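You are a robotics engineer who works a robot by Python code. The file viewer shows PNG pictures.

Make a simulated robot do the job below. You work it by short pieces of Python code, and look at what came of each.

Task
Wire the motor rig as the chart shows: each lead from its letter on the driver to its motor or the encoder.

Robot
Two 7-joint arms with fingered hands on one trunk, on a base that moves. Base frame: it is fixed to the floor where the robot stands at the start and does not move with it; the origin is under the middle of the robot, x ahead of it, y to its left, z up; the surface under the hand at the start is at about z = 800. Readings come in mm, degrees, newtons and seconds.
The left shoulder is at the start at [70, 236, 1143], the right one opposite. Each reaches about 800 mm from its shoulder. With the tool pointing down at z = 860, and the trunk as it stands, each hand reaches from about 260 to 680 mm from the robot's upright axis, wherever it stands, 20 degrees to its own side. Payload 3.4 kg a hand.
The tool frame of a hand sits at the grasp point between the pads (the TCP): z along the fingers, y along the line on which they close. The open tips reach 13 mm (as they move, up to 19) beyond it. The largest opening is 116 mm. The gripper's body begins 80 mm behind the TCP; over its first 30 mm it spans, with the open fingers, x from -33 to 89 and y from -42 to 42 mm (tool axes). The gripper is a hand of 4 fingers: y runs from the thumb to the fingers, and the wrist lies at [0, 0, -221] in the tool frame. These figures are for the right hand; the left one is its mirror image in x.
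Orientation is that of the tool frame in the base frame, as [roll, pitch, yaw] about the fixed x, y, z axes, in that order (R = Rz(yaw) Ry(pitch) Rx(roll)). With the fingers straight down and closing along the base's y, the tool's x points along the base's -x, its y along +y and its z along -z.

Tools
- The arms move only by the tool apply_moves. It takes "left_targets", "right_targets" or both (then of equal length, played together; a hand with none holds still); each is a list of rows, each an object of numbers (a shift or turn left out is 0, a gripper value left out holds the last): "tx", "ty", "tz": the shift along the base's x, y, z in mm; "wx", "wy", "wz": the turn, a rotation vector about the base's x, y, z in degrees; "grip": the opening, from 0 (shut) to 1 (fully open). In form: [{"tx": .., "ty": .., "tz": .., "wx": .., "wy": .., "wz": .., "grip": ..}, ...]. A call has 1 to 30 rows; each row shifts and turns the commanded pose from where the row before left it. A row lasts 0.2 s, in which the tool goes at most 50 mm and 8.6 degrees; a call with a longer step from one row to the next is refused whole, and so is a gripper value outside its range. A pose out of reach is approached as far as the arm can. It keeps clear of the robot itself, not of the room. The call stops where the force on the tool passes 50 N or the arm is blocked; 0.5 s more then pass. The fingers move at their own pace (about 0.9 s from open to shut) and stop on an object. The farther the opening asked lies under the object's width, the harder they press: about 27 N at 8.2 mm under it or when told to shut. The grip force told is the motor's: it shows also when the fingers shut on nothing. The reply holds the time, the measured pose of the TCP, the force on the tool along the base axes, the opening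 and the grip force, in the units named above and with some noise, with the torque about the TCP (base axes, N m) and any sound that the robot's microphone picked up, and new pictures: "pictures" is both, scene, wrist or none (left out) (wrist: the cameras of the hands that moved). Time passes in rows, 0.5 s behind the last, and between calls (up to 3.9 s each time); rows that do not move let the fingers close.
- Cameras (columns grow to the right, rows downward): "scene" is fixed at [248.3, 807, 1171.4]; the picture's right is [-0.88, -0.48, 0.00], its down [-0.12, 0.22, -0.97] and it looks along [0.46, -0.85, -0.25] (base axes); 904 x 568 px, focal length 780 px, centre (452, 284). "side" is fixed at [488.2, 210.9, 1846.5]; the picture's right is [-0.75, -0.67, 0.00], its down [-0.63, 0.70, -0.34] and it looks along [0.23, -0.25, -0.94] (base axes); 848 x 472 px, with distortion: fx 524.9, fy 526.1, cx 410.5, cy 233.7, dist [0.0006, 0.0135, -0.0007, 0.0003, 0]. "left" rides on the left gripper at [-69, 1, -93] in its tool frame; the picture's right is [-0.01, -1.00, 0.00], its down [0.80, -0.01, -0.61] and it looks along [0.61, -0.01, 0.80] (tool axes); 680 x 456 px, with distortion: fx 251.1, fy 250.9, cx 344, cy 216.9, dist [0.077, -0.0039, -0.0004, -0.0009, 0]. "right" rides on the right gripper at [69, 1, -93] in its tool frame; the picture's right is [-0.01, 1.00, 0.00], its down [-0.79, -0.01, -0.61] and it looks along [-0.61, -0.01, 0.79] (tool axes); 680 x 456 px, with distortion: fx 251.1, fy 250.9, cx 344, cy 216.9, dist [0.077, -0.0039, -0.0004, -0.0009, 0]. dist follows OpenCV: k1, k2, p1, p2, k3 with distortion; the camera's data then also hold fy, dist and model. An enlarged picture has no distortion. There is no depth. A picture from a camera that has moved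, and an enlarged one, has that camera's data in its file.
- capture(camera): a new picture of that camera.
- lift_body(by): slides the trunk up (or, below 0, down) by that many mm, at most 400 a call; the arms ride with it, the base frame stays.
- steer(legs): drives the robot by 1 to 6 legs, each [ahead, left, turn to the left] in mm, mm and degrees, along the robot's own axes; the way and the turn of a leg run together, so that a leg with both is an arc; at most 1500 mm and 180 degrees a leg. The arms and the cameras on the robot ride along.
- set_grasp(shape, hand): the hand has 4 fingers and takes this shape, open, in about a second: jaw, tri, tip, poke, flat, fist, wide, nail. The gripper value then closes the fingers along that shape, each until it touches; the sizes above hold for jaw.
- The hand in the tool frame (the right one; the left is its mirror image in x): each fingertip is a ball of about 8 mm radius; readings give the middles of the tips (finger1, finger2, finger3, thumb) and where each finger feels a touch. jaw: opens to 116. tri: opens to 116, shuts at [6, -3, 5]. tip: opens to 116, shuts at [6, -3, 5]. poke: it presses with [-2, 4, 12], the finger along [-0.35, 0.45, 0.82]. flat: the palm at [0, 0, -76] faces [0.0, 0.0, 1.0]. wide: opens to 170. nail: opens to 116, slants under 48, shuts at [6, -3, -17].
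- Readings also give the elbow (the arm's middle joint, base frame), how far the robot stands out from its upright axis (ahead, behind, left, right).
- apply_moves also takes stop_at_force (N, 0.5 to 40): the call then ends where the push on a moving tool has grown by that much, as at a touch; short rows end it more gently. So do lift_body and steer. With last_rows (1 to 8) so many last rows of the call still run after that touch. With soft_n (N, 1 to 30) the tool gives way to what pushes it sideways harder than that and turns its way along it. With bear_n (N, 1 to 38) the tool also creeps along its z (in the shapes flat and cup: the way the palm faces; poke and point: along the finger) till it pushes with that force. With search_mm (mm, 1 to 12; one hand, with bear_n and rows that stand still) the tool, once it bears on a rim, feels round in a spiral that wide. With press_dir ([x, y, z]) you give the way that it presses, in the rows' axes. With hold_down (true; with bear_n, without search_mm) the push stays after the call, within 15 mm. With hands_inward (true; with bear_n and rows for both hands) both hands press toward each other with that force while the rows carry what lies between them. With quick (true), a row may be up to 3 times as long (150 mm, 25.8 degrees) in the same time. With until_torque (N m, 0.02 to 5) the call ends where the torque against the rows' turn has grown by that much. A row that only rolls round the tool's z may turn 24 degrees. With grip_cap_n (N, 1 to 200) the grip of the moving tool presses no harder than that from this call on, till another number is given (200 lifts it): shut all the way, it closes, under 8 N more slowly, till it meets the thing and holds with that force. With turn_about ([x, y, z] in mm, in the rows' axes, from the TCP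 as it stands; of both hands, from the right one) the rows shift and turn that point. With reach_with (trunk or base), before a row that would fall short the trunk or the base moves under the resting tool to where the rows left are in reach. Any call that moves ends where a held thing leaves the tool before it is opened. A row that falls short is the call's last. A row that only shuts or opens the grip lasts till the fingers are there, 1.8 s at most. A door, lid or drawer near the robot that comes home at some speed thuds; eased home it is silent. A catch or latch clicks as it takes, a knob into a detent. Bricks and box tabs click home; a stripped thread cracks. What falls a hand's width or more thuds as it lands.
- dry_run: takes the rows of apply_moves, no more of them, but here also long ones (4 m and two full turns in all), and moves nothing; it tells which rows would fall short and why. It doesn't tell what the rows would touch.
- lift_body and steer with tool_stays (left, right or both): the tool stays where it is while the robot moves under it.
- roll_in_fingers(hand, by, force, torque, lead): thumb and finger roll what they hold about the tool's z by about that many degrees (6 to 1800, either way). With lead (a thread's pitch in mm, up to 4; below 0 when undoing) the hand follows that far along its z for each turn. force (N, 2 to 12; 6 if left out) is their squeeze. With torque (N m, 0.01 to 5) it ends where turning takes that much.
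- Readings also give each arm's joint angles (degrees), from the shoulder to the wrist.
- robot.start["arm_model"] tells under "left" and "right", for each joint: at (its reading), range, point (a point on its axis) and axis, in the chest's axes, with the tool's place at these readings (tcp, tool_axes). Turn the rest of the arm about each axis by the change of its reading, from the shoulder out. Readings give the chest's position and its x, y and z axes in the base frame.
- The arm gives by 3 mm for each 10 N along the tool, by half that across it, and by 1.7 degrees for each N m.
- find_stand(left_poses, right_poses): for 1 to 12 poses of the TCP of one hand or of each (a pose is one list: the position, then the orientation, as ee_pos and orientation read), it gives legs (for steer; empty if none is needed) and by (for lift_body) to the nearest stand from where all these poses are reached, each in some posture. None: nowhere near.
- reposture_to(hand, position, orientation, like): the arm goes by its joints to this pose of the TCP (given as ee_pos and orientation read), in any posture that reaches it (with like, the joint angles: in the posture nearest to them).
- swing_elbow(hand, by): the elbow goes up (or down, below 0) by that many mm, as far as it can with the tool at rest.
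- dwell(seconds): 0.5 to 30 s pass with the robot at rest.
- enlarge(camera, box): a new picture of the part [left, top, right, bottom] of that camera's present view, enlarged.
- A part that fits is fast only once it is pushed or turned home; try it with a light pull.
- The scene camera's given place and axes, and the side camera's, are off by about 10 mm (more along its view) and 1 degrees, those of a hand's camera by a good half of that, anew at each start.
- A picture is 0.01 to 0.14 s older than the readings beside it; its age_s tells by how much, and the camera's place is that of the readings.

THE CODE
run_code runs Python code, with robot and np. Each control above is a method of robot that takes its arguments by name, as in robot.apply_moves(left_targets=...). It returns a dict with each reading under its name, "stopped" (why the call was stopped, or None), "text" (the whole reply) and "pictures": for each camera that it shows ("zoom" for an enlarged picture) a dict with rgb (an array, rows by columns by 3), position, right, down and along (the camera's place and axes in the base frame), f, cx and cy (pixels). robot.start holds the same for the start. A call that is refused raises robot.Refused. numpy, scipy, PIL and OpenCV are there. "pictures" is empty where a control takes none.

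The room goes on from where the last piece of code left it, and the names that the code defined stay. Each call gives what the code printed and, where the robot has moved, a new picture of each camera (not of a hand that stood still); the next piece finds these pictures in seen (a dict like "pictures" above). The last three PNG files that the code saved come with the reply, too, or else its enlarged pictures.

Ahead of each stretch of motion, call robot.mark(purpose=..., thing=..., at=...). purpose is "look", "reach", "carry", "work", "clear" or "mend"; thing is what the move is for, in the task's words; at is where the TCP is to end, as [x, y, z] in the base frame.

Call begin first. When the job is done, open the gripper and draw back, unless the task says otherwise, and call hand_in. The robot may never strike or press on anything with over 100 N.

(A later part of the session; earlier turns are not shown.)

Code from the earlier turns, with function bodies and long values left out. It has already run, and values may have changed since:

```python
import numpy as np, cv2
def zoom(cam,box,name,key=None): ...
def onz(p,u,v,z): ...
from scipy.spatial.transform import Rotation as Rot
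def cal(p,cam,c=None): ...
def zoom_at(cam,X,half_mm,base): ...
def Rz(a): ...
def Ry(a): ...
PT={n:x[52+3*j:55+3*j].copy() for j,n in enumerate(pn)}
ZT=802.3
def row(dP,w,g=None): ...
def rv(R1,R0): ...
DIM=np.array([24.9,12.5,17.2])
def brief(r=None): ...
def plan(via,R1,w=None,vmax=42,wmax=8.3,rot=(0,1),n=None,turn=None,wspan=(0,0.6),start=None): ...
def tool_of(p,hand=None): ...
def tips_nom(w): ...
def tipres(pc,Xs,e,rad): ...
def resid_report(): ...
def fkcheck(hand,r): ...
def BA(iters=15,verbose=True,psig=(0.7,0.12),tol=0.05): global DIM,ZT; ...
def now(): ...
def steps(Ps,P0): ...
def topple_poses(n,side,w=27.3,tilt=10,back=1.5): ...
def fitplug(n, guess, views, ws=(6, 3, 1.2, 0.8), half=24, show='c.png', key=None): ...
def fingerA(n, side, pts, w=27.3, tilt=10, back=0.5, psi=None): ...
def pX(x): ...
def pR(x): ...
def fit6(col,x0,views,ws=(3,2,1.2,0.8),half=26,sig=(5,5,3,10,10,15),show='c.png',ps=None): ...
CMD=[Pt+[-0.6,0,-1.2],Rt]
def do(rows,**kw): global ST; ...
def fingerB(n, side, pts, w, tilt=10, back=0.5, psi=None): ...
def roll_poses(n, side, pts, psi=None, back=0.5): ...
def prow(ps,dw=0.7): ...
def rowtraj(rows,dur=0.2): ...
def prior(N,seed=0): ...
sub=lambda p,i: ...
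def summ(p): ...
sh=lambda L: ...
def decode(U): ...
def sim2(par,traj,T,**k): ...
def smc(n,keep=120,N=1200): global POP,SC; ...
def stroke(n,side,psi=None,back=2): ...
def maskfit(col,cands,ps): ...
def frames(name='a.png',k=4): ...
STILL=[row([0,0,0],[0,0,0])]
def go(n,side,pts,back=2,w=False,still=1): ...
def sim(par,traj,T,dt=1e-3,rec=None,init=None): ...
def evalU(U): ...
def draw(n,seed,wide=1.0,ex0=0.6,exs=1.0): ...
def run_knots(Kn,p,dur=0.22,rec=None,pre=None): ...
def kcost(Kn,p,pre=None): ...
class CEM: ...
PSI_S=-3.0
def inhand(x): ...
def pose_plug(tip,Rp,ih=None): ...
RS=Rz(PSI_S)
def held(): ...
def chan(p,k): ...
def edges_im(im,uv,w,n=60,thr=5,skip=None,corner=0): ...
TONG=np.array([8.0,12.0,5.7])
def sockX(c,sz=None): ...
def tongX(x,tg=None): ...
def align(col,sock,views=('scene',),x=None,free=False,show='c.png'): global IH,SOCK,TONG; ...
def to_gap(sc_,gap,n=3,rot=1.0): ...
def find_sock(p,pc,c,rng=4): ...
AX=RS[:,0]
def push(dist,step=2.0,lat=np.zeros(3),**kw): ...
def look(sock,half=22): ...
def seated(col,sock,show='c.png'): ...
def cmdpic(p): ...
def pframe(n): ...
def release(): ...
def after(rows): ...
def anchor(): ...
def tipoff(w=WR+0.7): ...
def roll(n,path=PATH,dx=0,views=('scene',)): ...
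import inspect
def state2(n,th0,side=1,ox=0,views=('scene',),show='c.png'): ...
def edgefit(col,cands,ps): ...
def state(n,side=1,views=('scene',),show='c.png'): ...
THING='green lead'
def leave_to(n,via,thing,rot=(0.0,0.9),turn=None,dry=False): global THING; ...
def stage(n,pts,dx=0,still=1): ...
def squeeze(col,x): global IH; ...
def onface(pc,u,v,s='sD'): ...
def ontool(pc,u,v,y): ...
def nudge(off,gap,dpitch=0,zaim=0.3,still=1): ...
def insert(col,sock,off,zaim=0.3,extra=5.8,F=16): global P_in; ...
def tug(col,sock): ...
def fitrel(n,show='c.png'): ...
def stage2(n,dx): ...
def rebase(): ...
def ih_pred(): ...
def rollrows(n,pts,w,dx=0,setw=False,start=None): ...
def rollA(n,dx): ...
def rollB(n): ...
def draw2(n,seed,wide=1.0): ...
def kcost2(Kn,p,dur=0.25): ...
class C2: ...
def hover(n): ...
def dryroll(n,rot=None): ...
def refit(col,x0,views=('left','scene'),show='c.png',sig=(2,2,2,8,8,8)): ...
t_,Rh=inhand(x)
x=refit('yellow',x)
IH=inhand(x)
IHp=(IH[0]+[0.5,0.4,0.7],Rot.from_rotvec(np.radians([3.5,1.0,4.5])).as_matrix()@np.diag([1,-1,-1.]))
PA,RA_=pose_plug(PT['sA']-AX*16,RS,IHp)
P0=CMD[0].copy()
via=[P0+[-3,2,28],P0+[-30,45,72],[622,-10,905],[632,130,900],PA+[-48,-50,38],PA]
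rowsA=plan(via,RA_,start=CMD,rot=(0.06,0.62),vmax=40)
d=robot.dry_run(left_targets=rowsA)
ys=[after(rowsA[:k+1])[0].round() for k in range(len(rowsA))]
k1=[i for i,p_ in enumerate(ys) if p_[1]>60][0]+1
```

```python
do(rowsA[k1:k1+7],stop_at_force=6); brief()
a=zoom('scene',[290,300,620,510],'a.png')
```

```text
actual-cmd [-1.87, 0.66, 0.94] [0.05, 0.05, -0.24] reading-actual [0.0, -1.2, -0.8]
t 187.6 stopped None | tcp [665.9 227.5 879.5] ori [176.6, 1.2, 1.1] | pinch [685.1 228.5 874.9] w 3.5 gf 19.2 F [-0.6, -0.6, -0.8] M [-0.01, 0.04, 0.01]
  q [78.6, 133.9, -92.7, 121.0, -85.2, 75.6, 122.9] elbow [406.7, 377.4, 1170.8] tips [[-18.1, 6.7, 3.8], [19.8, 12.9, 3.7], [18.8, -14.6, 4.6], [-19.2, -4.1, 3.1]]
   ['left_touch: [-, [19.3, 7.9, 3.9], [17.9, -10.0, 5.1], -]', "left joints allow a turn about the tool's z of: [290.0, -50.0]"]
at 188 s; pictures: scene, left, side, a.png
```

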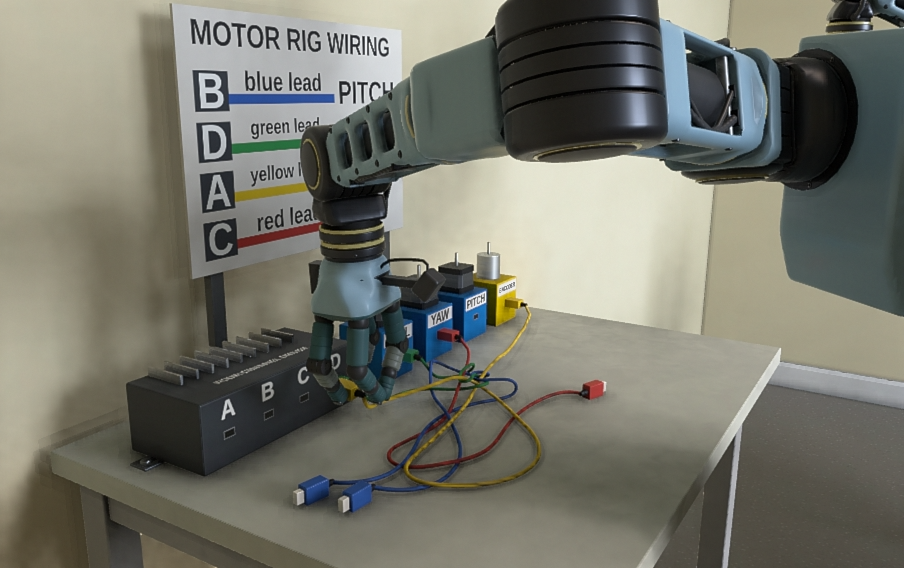

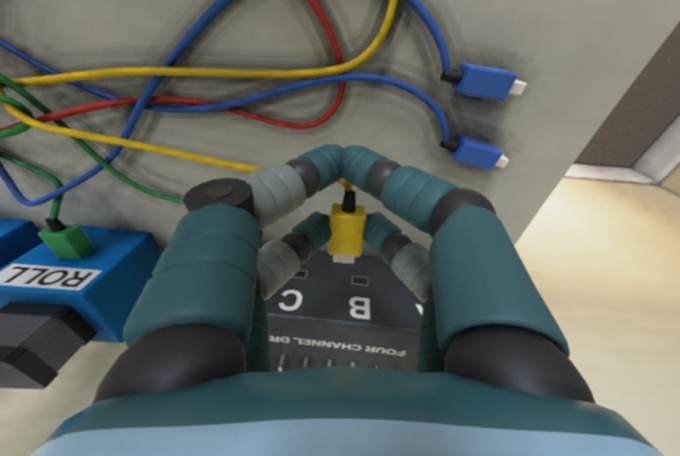

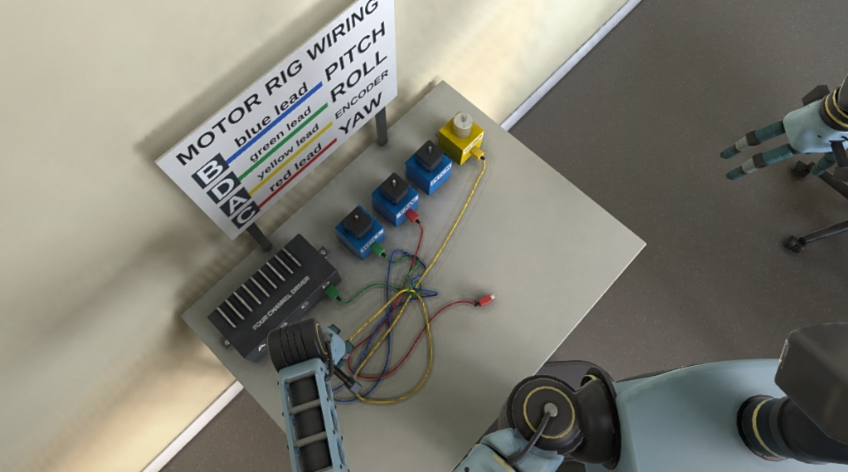

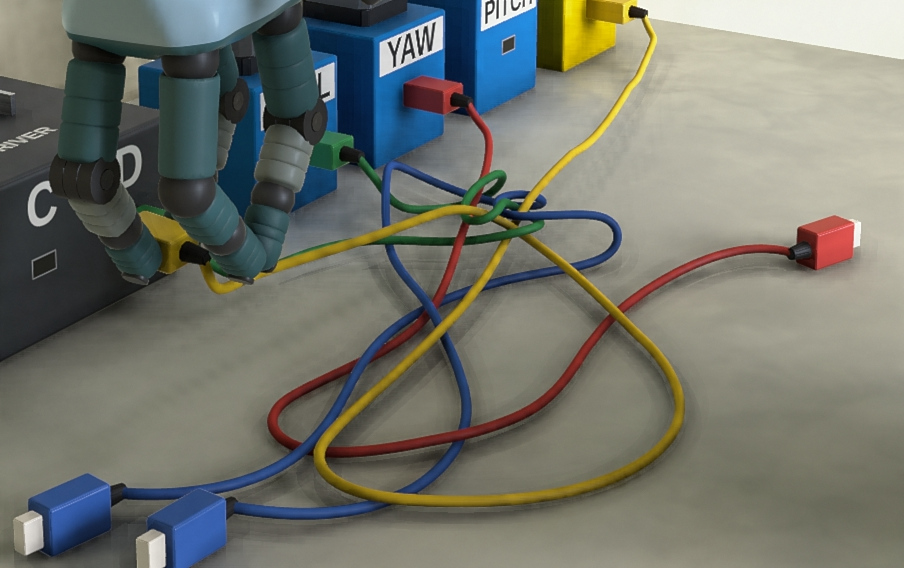

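```python
x=refit('yellow',held(),show=None); IH=inhand(x); print(IH[0],rv(IH[1],np.diag([1,-1,-1.])))
rebase(); PA,RA_=pose_plug(PT['sA']-AX*14,RS)
rows=plan([PA+[-22,-20,14],PA],RA_,start=CMD,vmax=25)
robot.mark(purpose='carry',thing=THING,at=PA.round().tolist())
do(rows+STILL*2,stop_at_force=6); brief()
x,sc_,off=align('yellow','sA')
```

```text
plug [685.8 229.7 876.3  -1.9  -2.7  -2.3] shift [0.5 0.1] [('left', 78), ('scene', 20)]
[20.  -0.8  3.5] [1.1 3.7 3.3]
actual-cmd [0.11, -0.22, 0.84] [-0.3, -0.09, 0.25] reading-actual [1.4, -0.7, -0.8]
t 192.1 stopped None | tcp [724.1 296.9 840.2] ori [178.7, 3.6, 0.7] | pinch [743.1 297.9 834.8] w 3.5 gf 19.9 F [-0.1, -1.4, 0.7] M [-0.01, 0.03, 0.0]
  q [78.8, 122.7, -99.5, 96.3, -83.3, 73.6, 107.9] elbow [454.9, 363.9, 1159.9] tips [[-18.1, 6.7, 3.8], [19.8, 12.9, 3.7], [18.8, -14.6, 4.6], [-19.2, -4.1, 3.1]]
   ['left_mean force: [0.0, -0.63, -0.58]', 'left_touch: [-, [18.6, 8.5, 3.7], [17.9, -10.1, 5.0], -]', "left joints allow a turn about the tool's z of: [280.0, -60.0]"]
plug [742.4 298.4 836.1  -2.3  -0.6  -0.1] socket [777.4 295.7 835.3] tip-socket [-14.18, 1.11, 1.04] shift [-1.  1.] n [[78, 28, 54], [19, 1, 0]] sc [24, 4] sizes [13.16, 7.12, 8.11, 12.03, 5.84]
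at 192 s; pictures: scene, left, side, c.png
```

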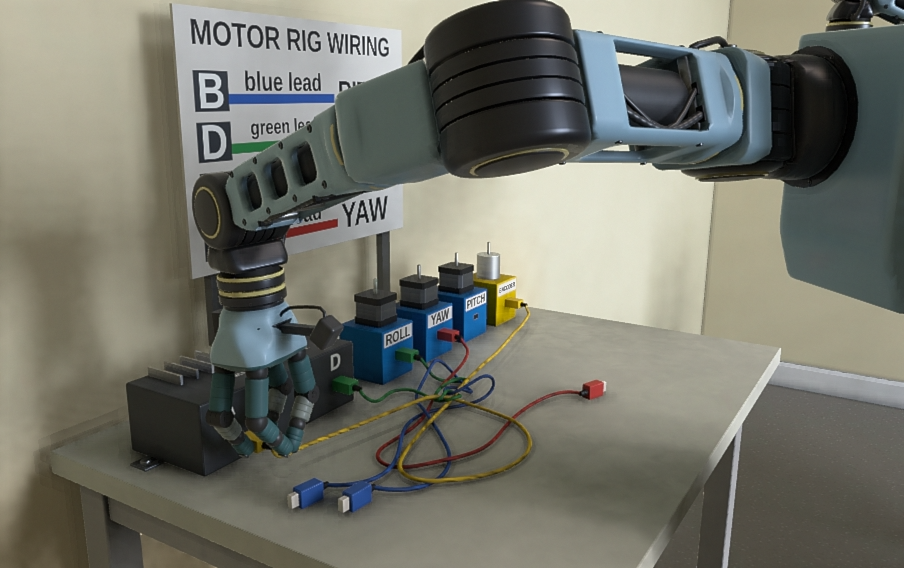

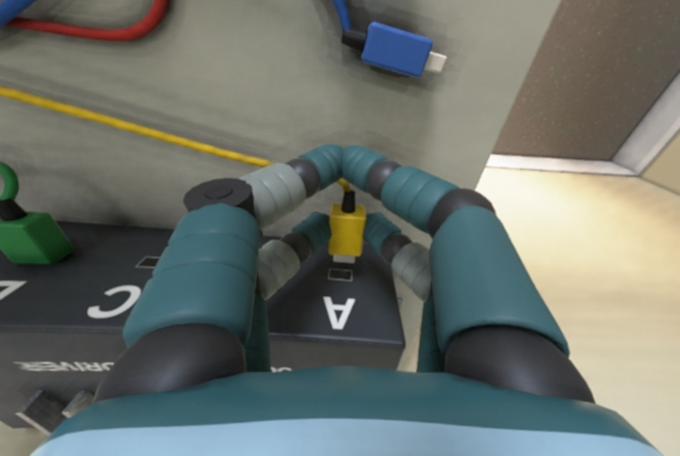

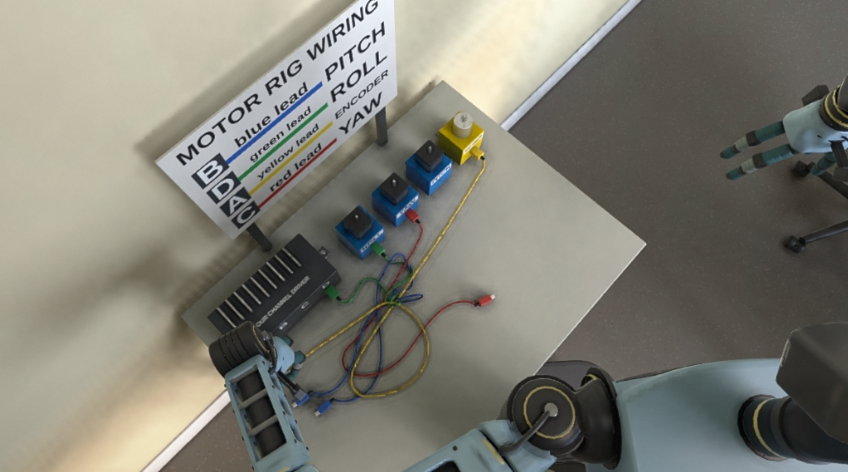

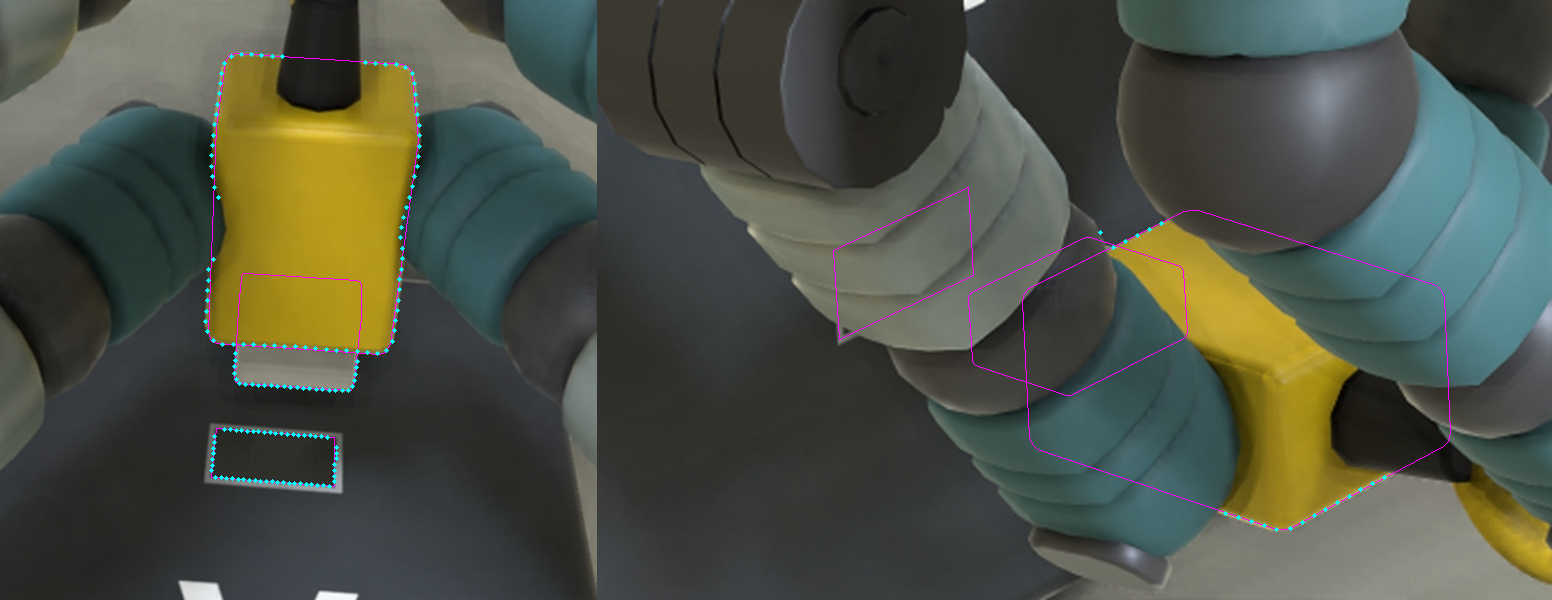

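```python
src=inspect.getsource(align)
old="corner=0.4*r) if sc>8 else np.zeros((0,2))"
new="corner=0.4*r) if sc>8 else np.zeros((0,2))\n            if k and len(Es)<10:\n                hh=hull2(pj(pc,sockX(c)))[0]; Es=np.vstack([hh+(np.roll(hh,-1,0)-hh)*t_ for t_ in np.linspace(0.15,0.85,6)])"
assert old in src; exec(src.replace(old,new),globals())
x,sc_,off=align('yellow','sA',show=None)
def approach(off,gap,dpitch=0,dyaw=0,zaim=0.3,level=True):
    Pt,Rt=now(); x=held(); tip=x[:3]+pR(x)[:,0]*(DIM[0]/2+TONG[0]); Rw=Rz(PSI_S+dyaw)@Ry(dpitch); w=rv(Rw,pR(x)); Q=Rot.from_rotvec(np.radians(w)).as_matrix()
    d=RS@(np.array([-gap,0,zaim])-off)+(Q@(Pt-tip)+tip-Pt); ax=AX*(d@AX); robot.mark(purpose='carry',thing=THING,at=(Pt+d).round().tolist())
    do([row((d-ax)*0.6+ax*0.4,w*0.6),row((d-ax)*0.4+ax*0.35,w*0.4),row(ax*0.25,[0,0,0])]+STILL*2); brief()
approach(off,3.2,dpitch=-3.5,dyaw=-2.0)
x,sc_,off=align('yellow','sA')
```

```text
plug [742.7 298.3 835.7  -1.9  -0.9   0.5] socket [777.  295.7 835.7] tip-socket [-13.5, 1.17, 0.39] shift [-0.9  0.7] n [[78, 28, 54], [20, 0, 24]] sc [24, 4] sizes [13.16, 7.12, 8.11, 12.03, 5.84]
actual-cmd [2.54, 0.74, -0.35] [-0.22, -0.18, 0.01] reading-actual [0.9, -1.6, 0.2]
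t 193.4 stopped None | tcp [736.2 297.5 838.1] ori [178.2, 1.0, -2.8] | pinch [755.4 297.3 833.6] w 3.5 gf 19.5 F [-0.2, -0.9, 0.5] M [-0.04, -0.03, 0.01]
  q [79.5, 122.7, -99.4, 95.6, -83.8, 71.7, 104.1] elbow [454.4, 364.5, 1156.5] tips [[-18.1, 6.7, 3.8], [19.8, 12.9, 3.7], [18.8, -14.6, 4.6], [-19.2, -4.1, 3.1]]
   ['left_mean force: [-0.25, -0.75, -0.23]', 'left_touch: [-, [19.2, 7.6, 4.1], [18.8, -10.2, 4.6], -]', "left joints allow a turn about the tool's z of: [270.0, -70.0]"]
plug [755.4 298.6 833.4  -5.   -3.3   0. ] socket [777.2 296.5 835.2] tip-socket [-1.03, 0.3, -0.59] shift [-0.3  0. ] n [[78, 28, 29], [17, 4, 24]] sc [13, 6] sizes [13.15, 7.12, 8.11, 12.03, 5.84]
at 194 s; pictures: scene, left, side, c.png
```

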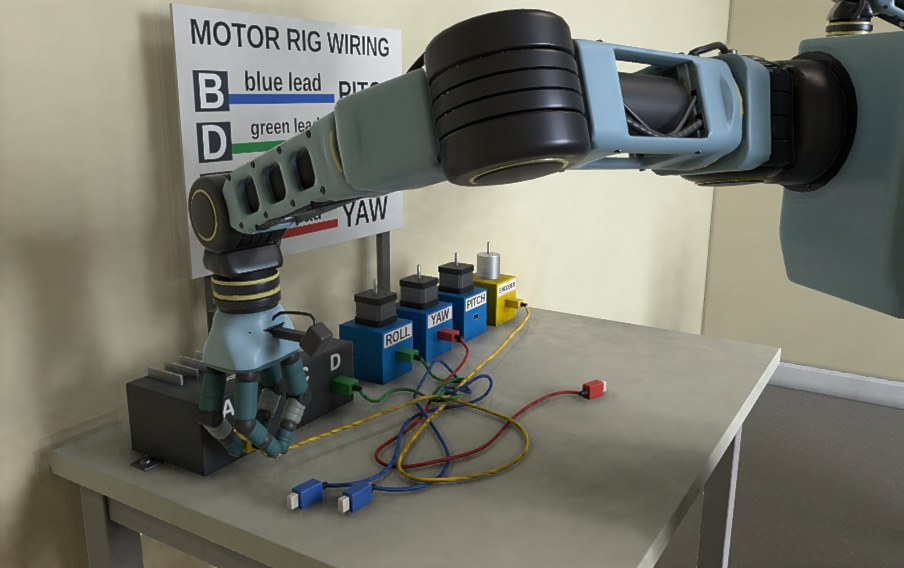

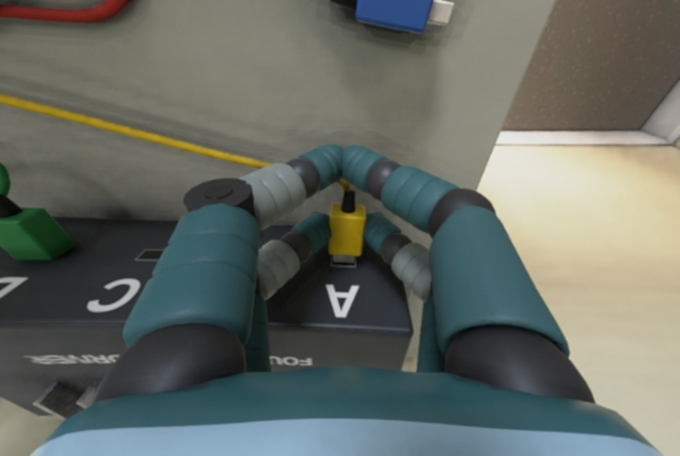

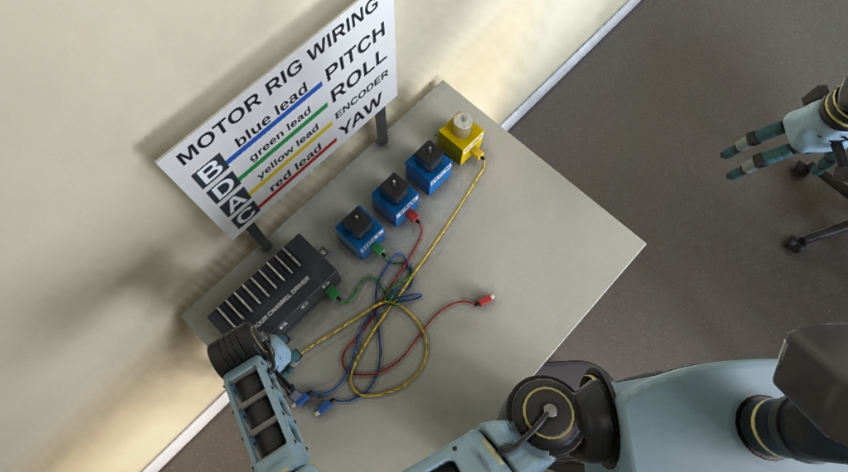

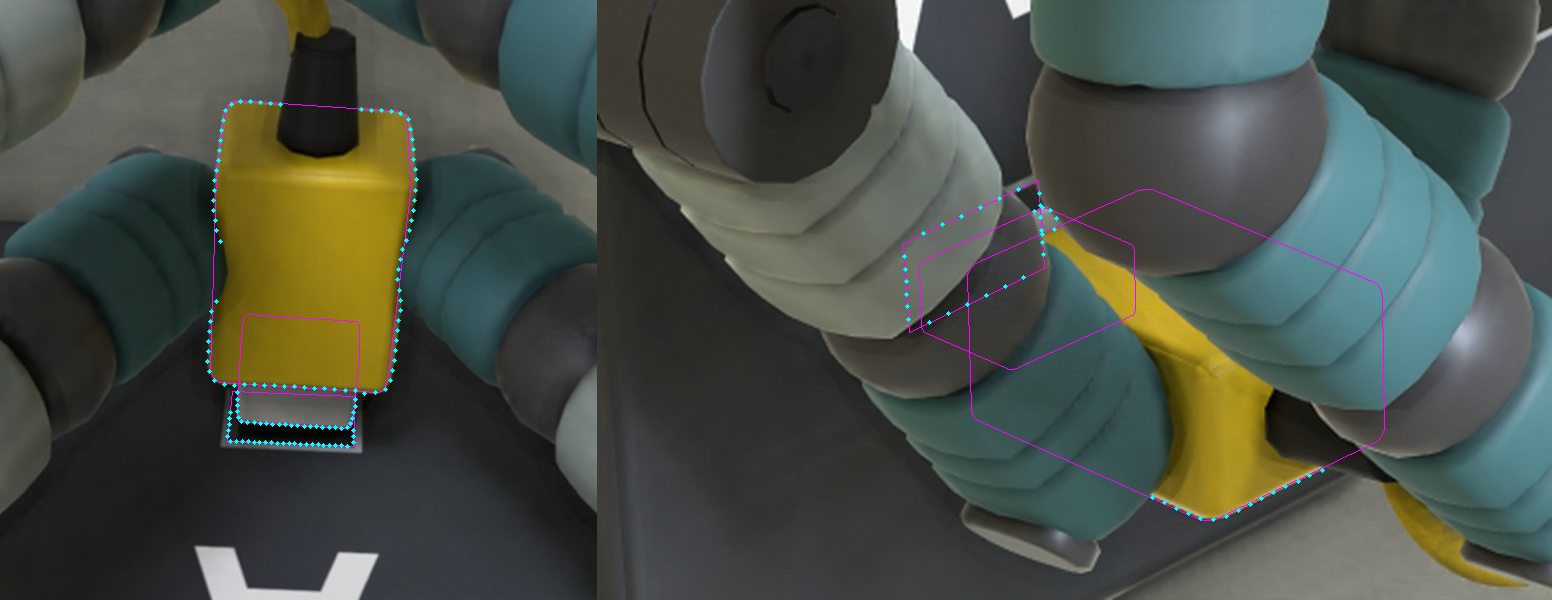

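```python
do([row(-RS@((off-[0,0,0.25])*[0,1,1]),[0,0,0])]+STILL)
x,sc_,off=align('yellow','sA',show='a.png')
if abs(off[1])<0.6 and abs(off[2]-0.2)<0.55: d=insert('yellow','sA',off,zaim=0.2)
```

```text
actual-cmd [0.33, -0.72, -0.35] [-0.16, -0.22, 0.04] reading-actual [1.3, 0.6, -0.6]
plug [753.3 296.9 834.4  -4.9  -3.4  -0.1] socket [776.8 295.1 835.2] tip-socket [-2.66, -0.07, 0.45] shift [-1.6  0.5] n [[77, 28, 30], [17, 4, 24]] sc [14, 6] sizes [13.15, 7.12, 8.11, 12.03, 5.84]
actual-cmd [-4.15, 0.93, -0.15] [-0.09, 0.16, 0.07] reading-actual [0.9, 0.6, 0.2]
t 196.5 stopped None | tcp [746.  298.8 838.9] ori [178.3, 1.2, -2.9] | pinch [765.2 298.6 834.3] w 3.4 gf 20.3 F [-11.3, -1.3, 0.0] M [-0.02, 0.06, -0.01]
  q [79.3, 119.8, -99.1, 92.0, -82.9, 72.4, 103.3] elbow [467.3, 360.6, 1155.3] tips [[-18.1, 6.7, 3.8], [19.8, 12.9, 3.7], [18.8, -14.6, 4.6], [-19.2, -4.1, 3.1]]
   ['left_mean force: [-11.63, -1.3, 0.78]', 'left_touch: [-, [19.4, 7.3, 3.3], [17.8, -10.3, 4.5], -]', "left joints allow a turn about the tool's z of: [270.0, -70.0]", 'heard: snap']
short by [-1.3 -1.5  0.1]
plug [763.1 297.9 835.6  -4.4   1.7  -0.6] shift [-0.3  0.6] [('left', 79), ('scene', 13)]
front face - socket [-1.3  0.  -0.1]
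at 197 s; pictures: scene, left, side, a.png, c.png
```

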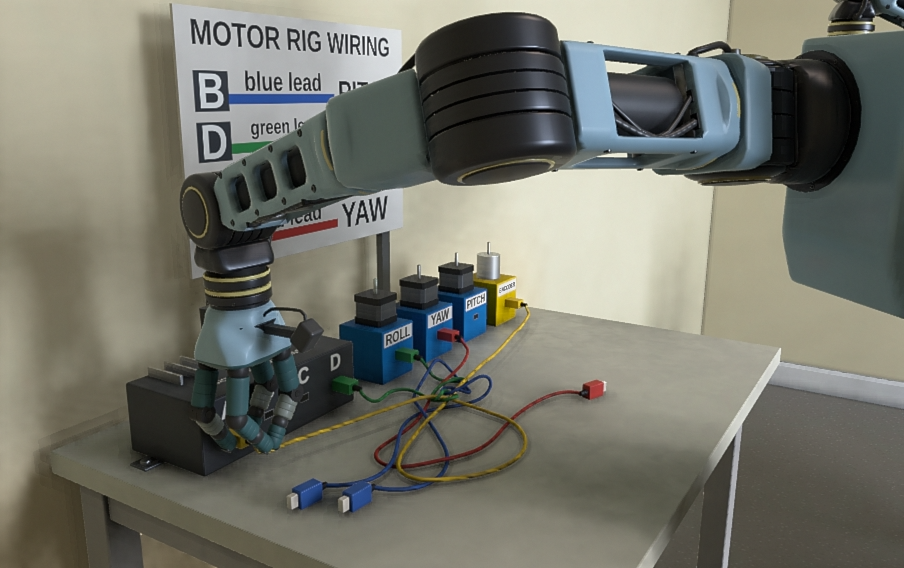

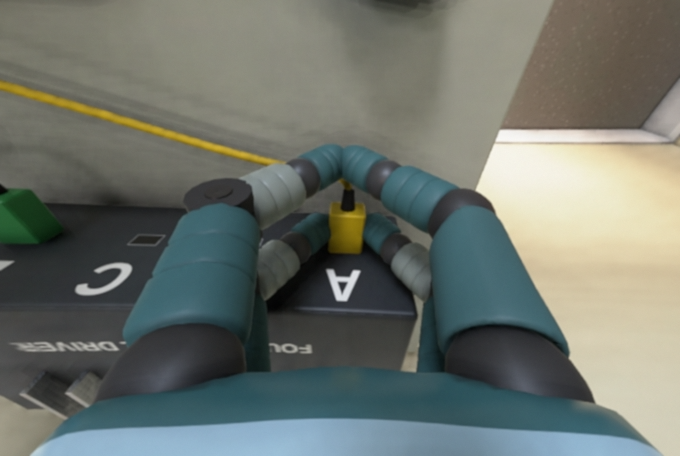

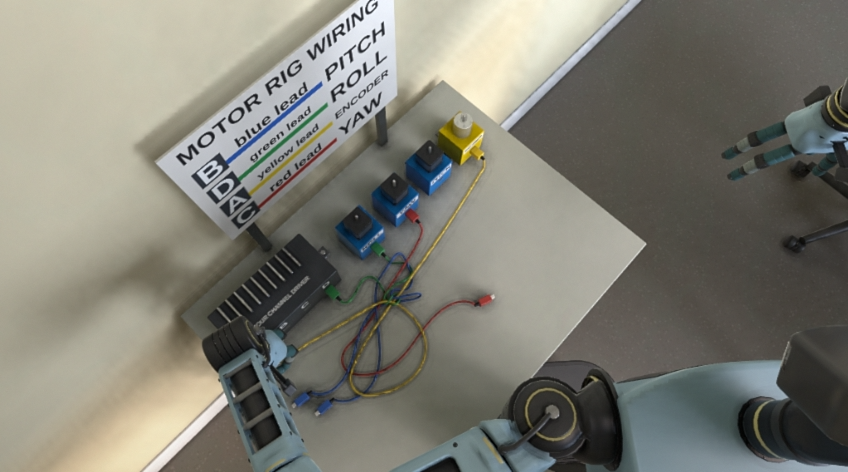

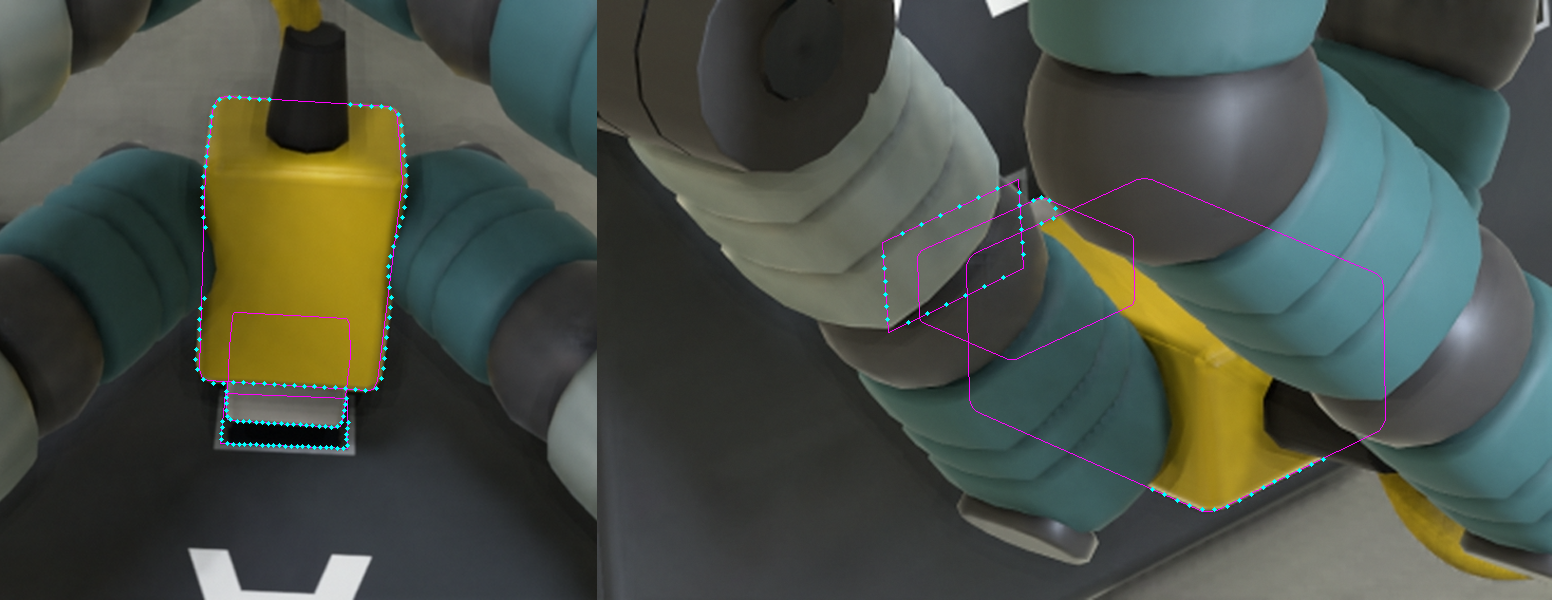

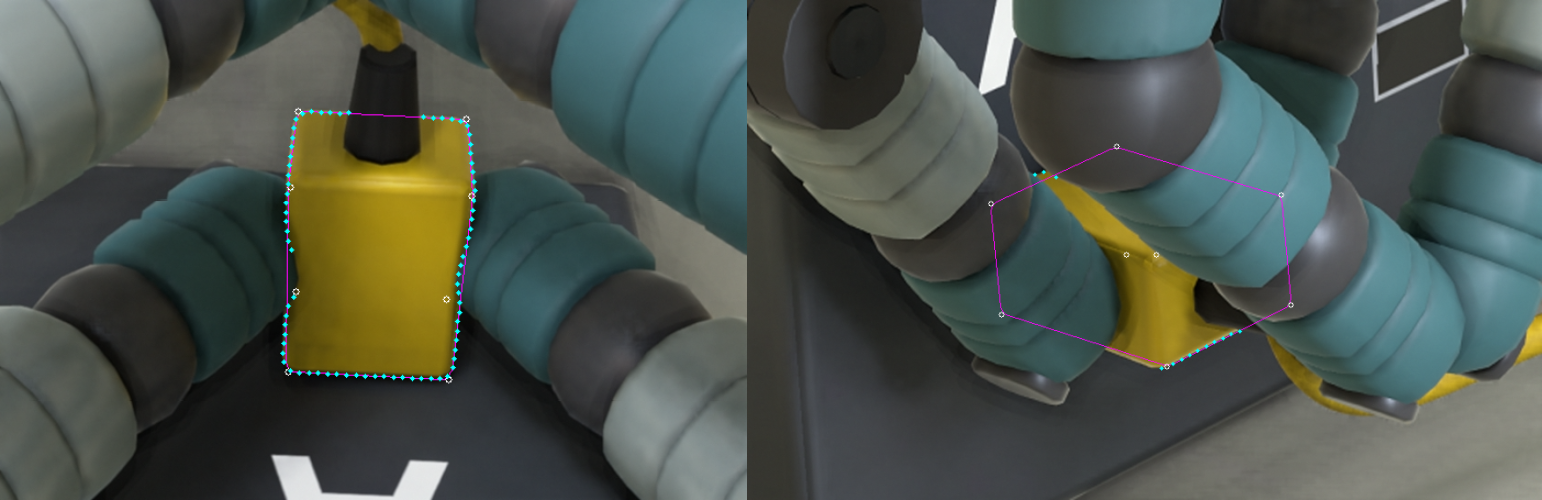

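```python
d=tug('yellow','sA')
pc=cal(robot.capture(camera='scene')['pictures']['scene'],'scene')
for n,uv,ps_,vs in (('r2',(594,390),-111,['scene','side']),('b1',(309,493),86,['scene','side']),('b2',(358,496),88,['scene','side'])):
    g=onz(pc,*uv,ZT+9); fitplug(n,[g[0],g[1],ps_],vs,show=None)
print('edge',[onz(pc,u,v,ZT).round() for u,v in ((52,455),(150,508),(250,562))])
a=zoom('scene',[270,330,560,525],'a.png'); b=zoom('side',[270,230,470,430],'c.png')
```

```text
actual-cmd [2.44, 0.74, 0.12] [-0.23, -0.4, -0.12] reading-actual [1.5, -1.7, -1.0]
t 197.6 stopped None | tcp [744.8 296.7 837.9] ori [178.2, 0.9, -3.0] | pinch [764.3 296.7 833.6] w 3.4 gf 19.5 F [3.4, -3.2, 2.0] M [0.0, -0.05, -0.04]
  q [79.0, 121.1, -99.0, 93.4, -83.1, 71.6, 103.4] elbow [462.6, 363.4, 1155.3] tips [[-18.1, 6.7, 3.8], [19.8, 12.9, 3.7], [19.2, -15.2, 4.2], [-19.2, -4.1, 3.1]]
   ['left_mean force: [2.14, -3.01, 1.93]', 'left_touch: [-, [18.9, 8.6, 4.5], [18.4, -10.6, 4.7], -]', "left joints allow a turn about the tool's z of: [270.0, -70.0]"]
plug [762.6 297.9 836.1  -4.1  -0.3  -0.3] shift [0.4 0.7] [('left', 80), ('scene', 8)]
front face - socket [-1.8  0.   0.8]
r2 [ 522.2  -53.4 -113.3] [('scene', 83, 0.04), ('side', 82, 0.03)]
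b1 [664.5 318.   79.7] [('scene', 75, 0.08), ('side', 84, 0.04)]
b2 [622.8 299.8  82.5] [('scene', 73, 0.06), ('side', 90, 0.06)]
edge [array([950., 371., 802.]), array([780., 394., 802.]), array([646., 413., 802.])]
at 198 s; pictures: scene, side, b.png, a.png, c.png
```

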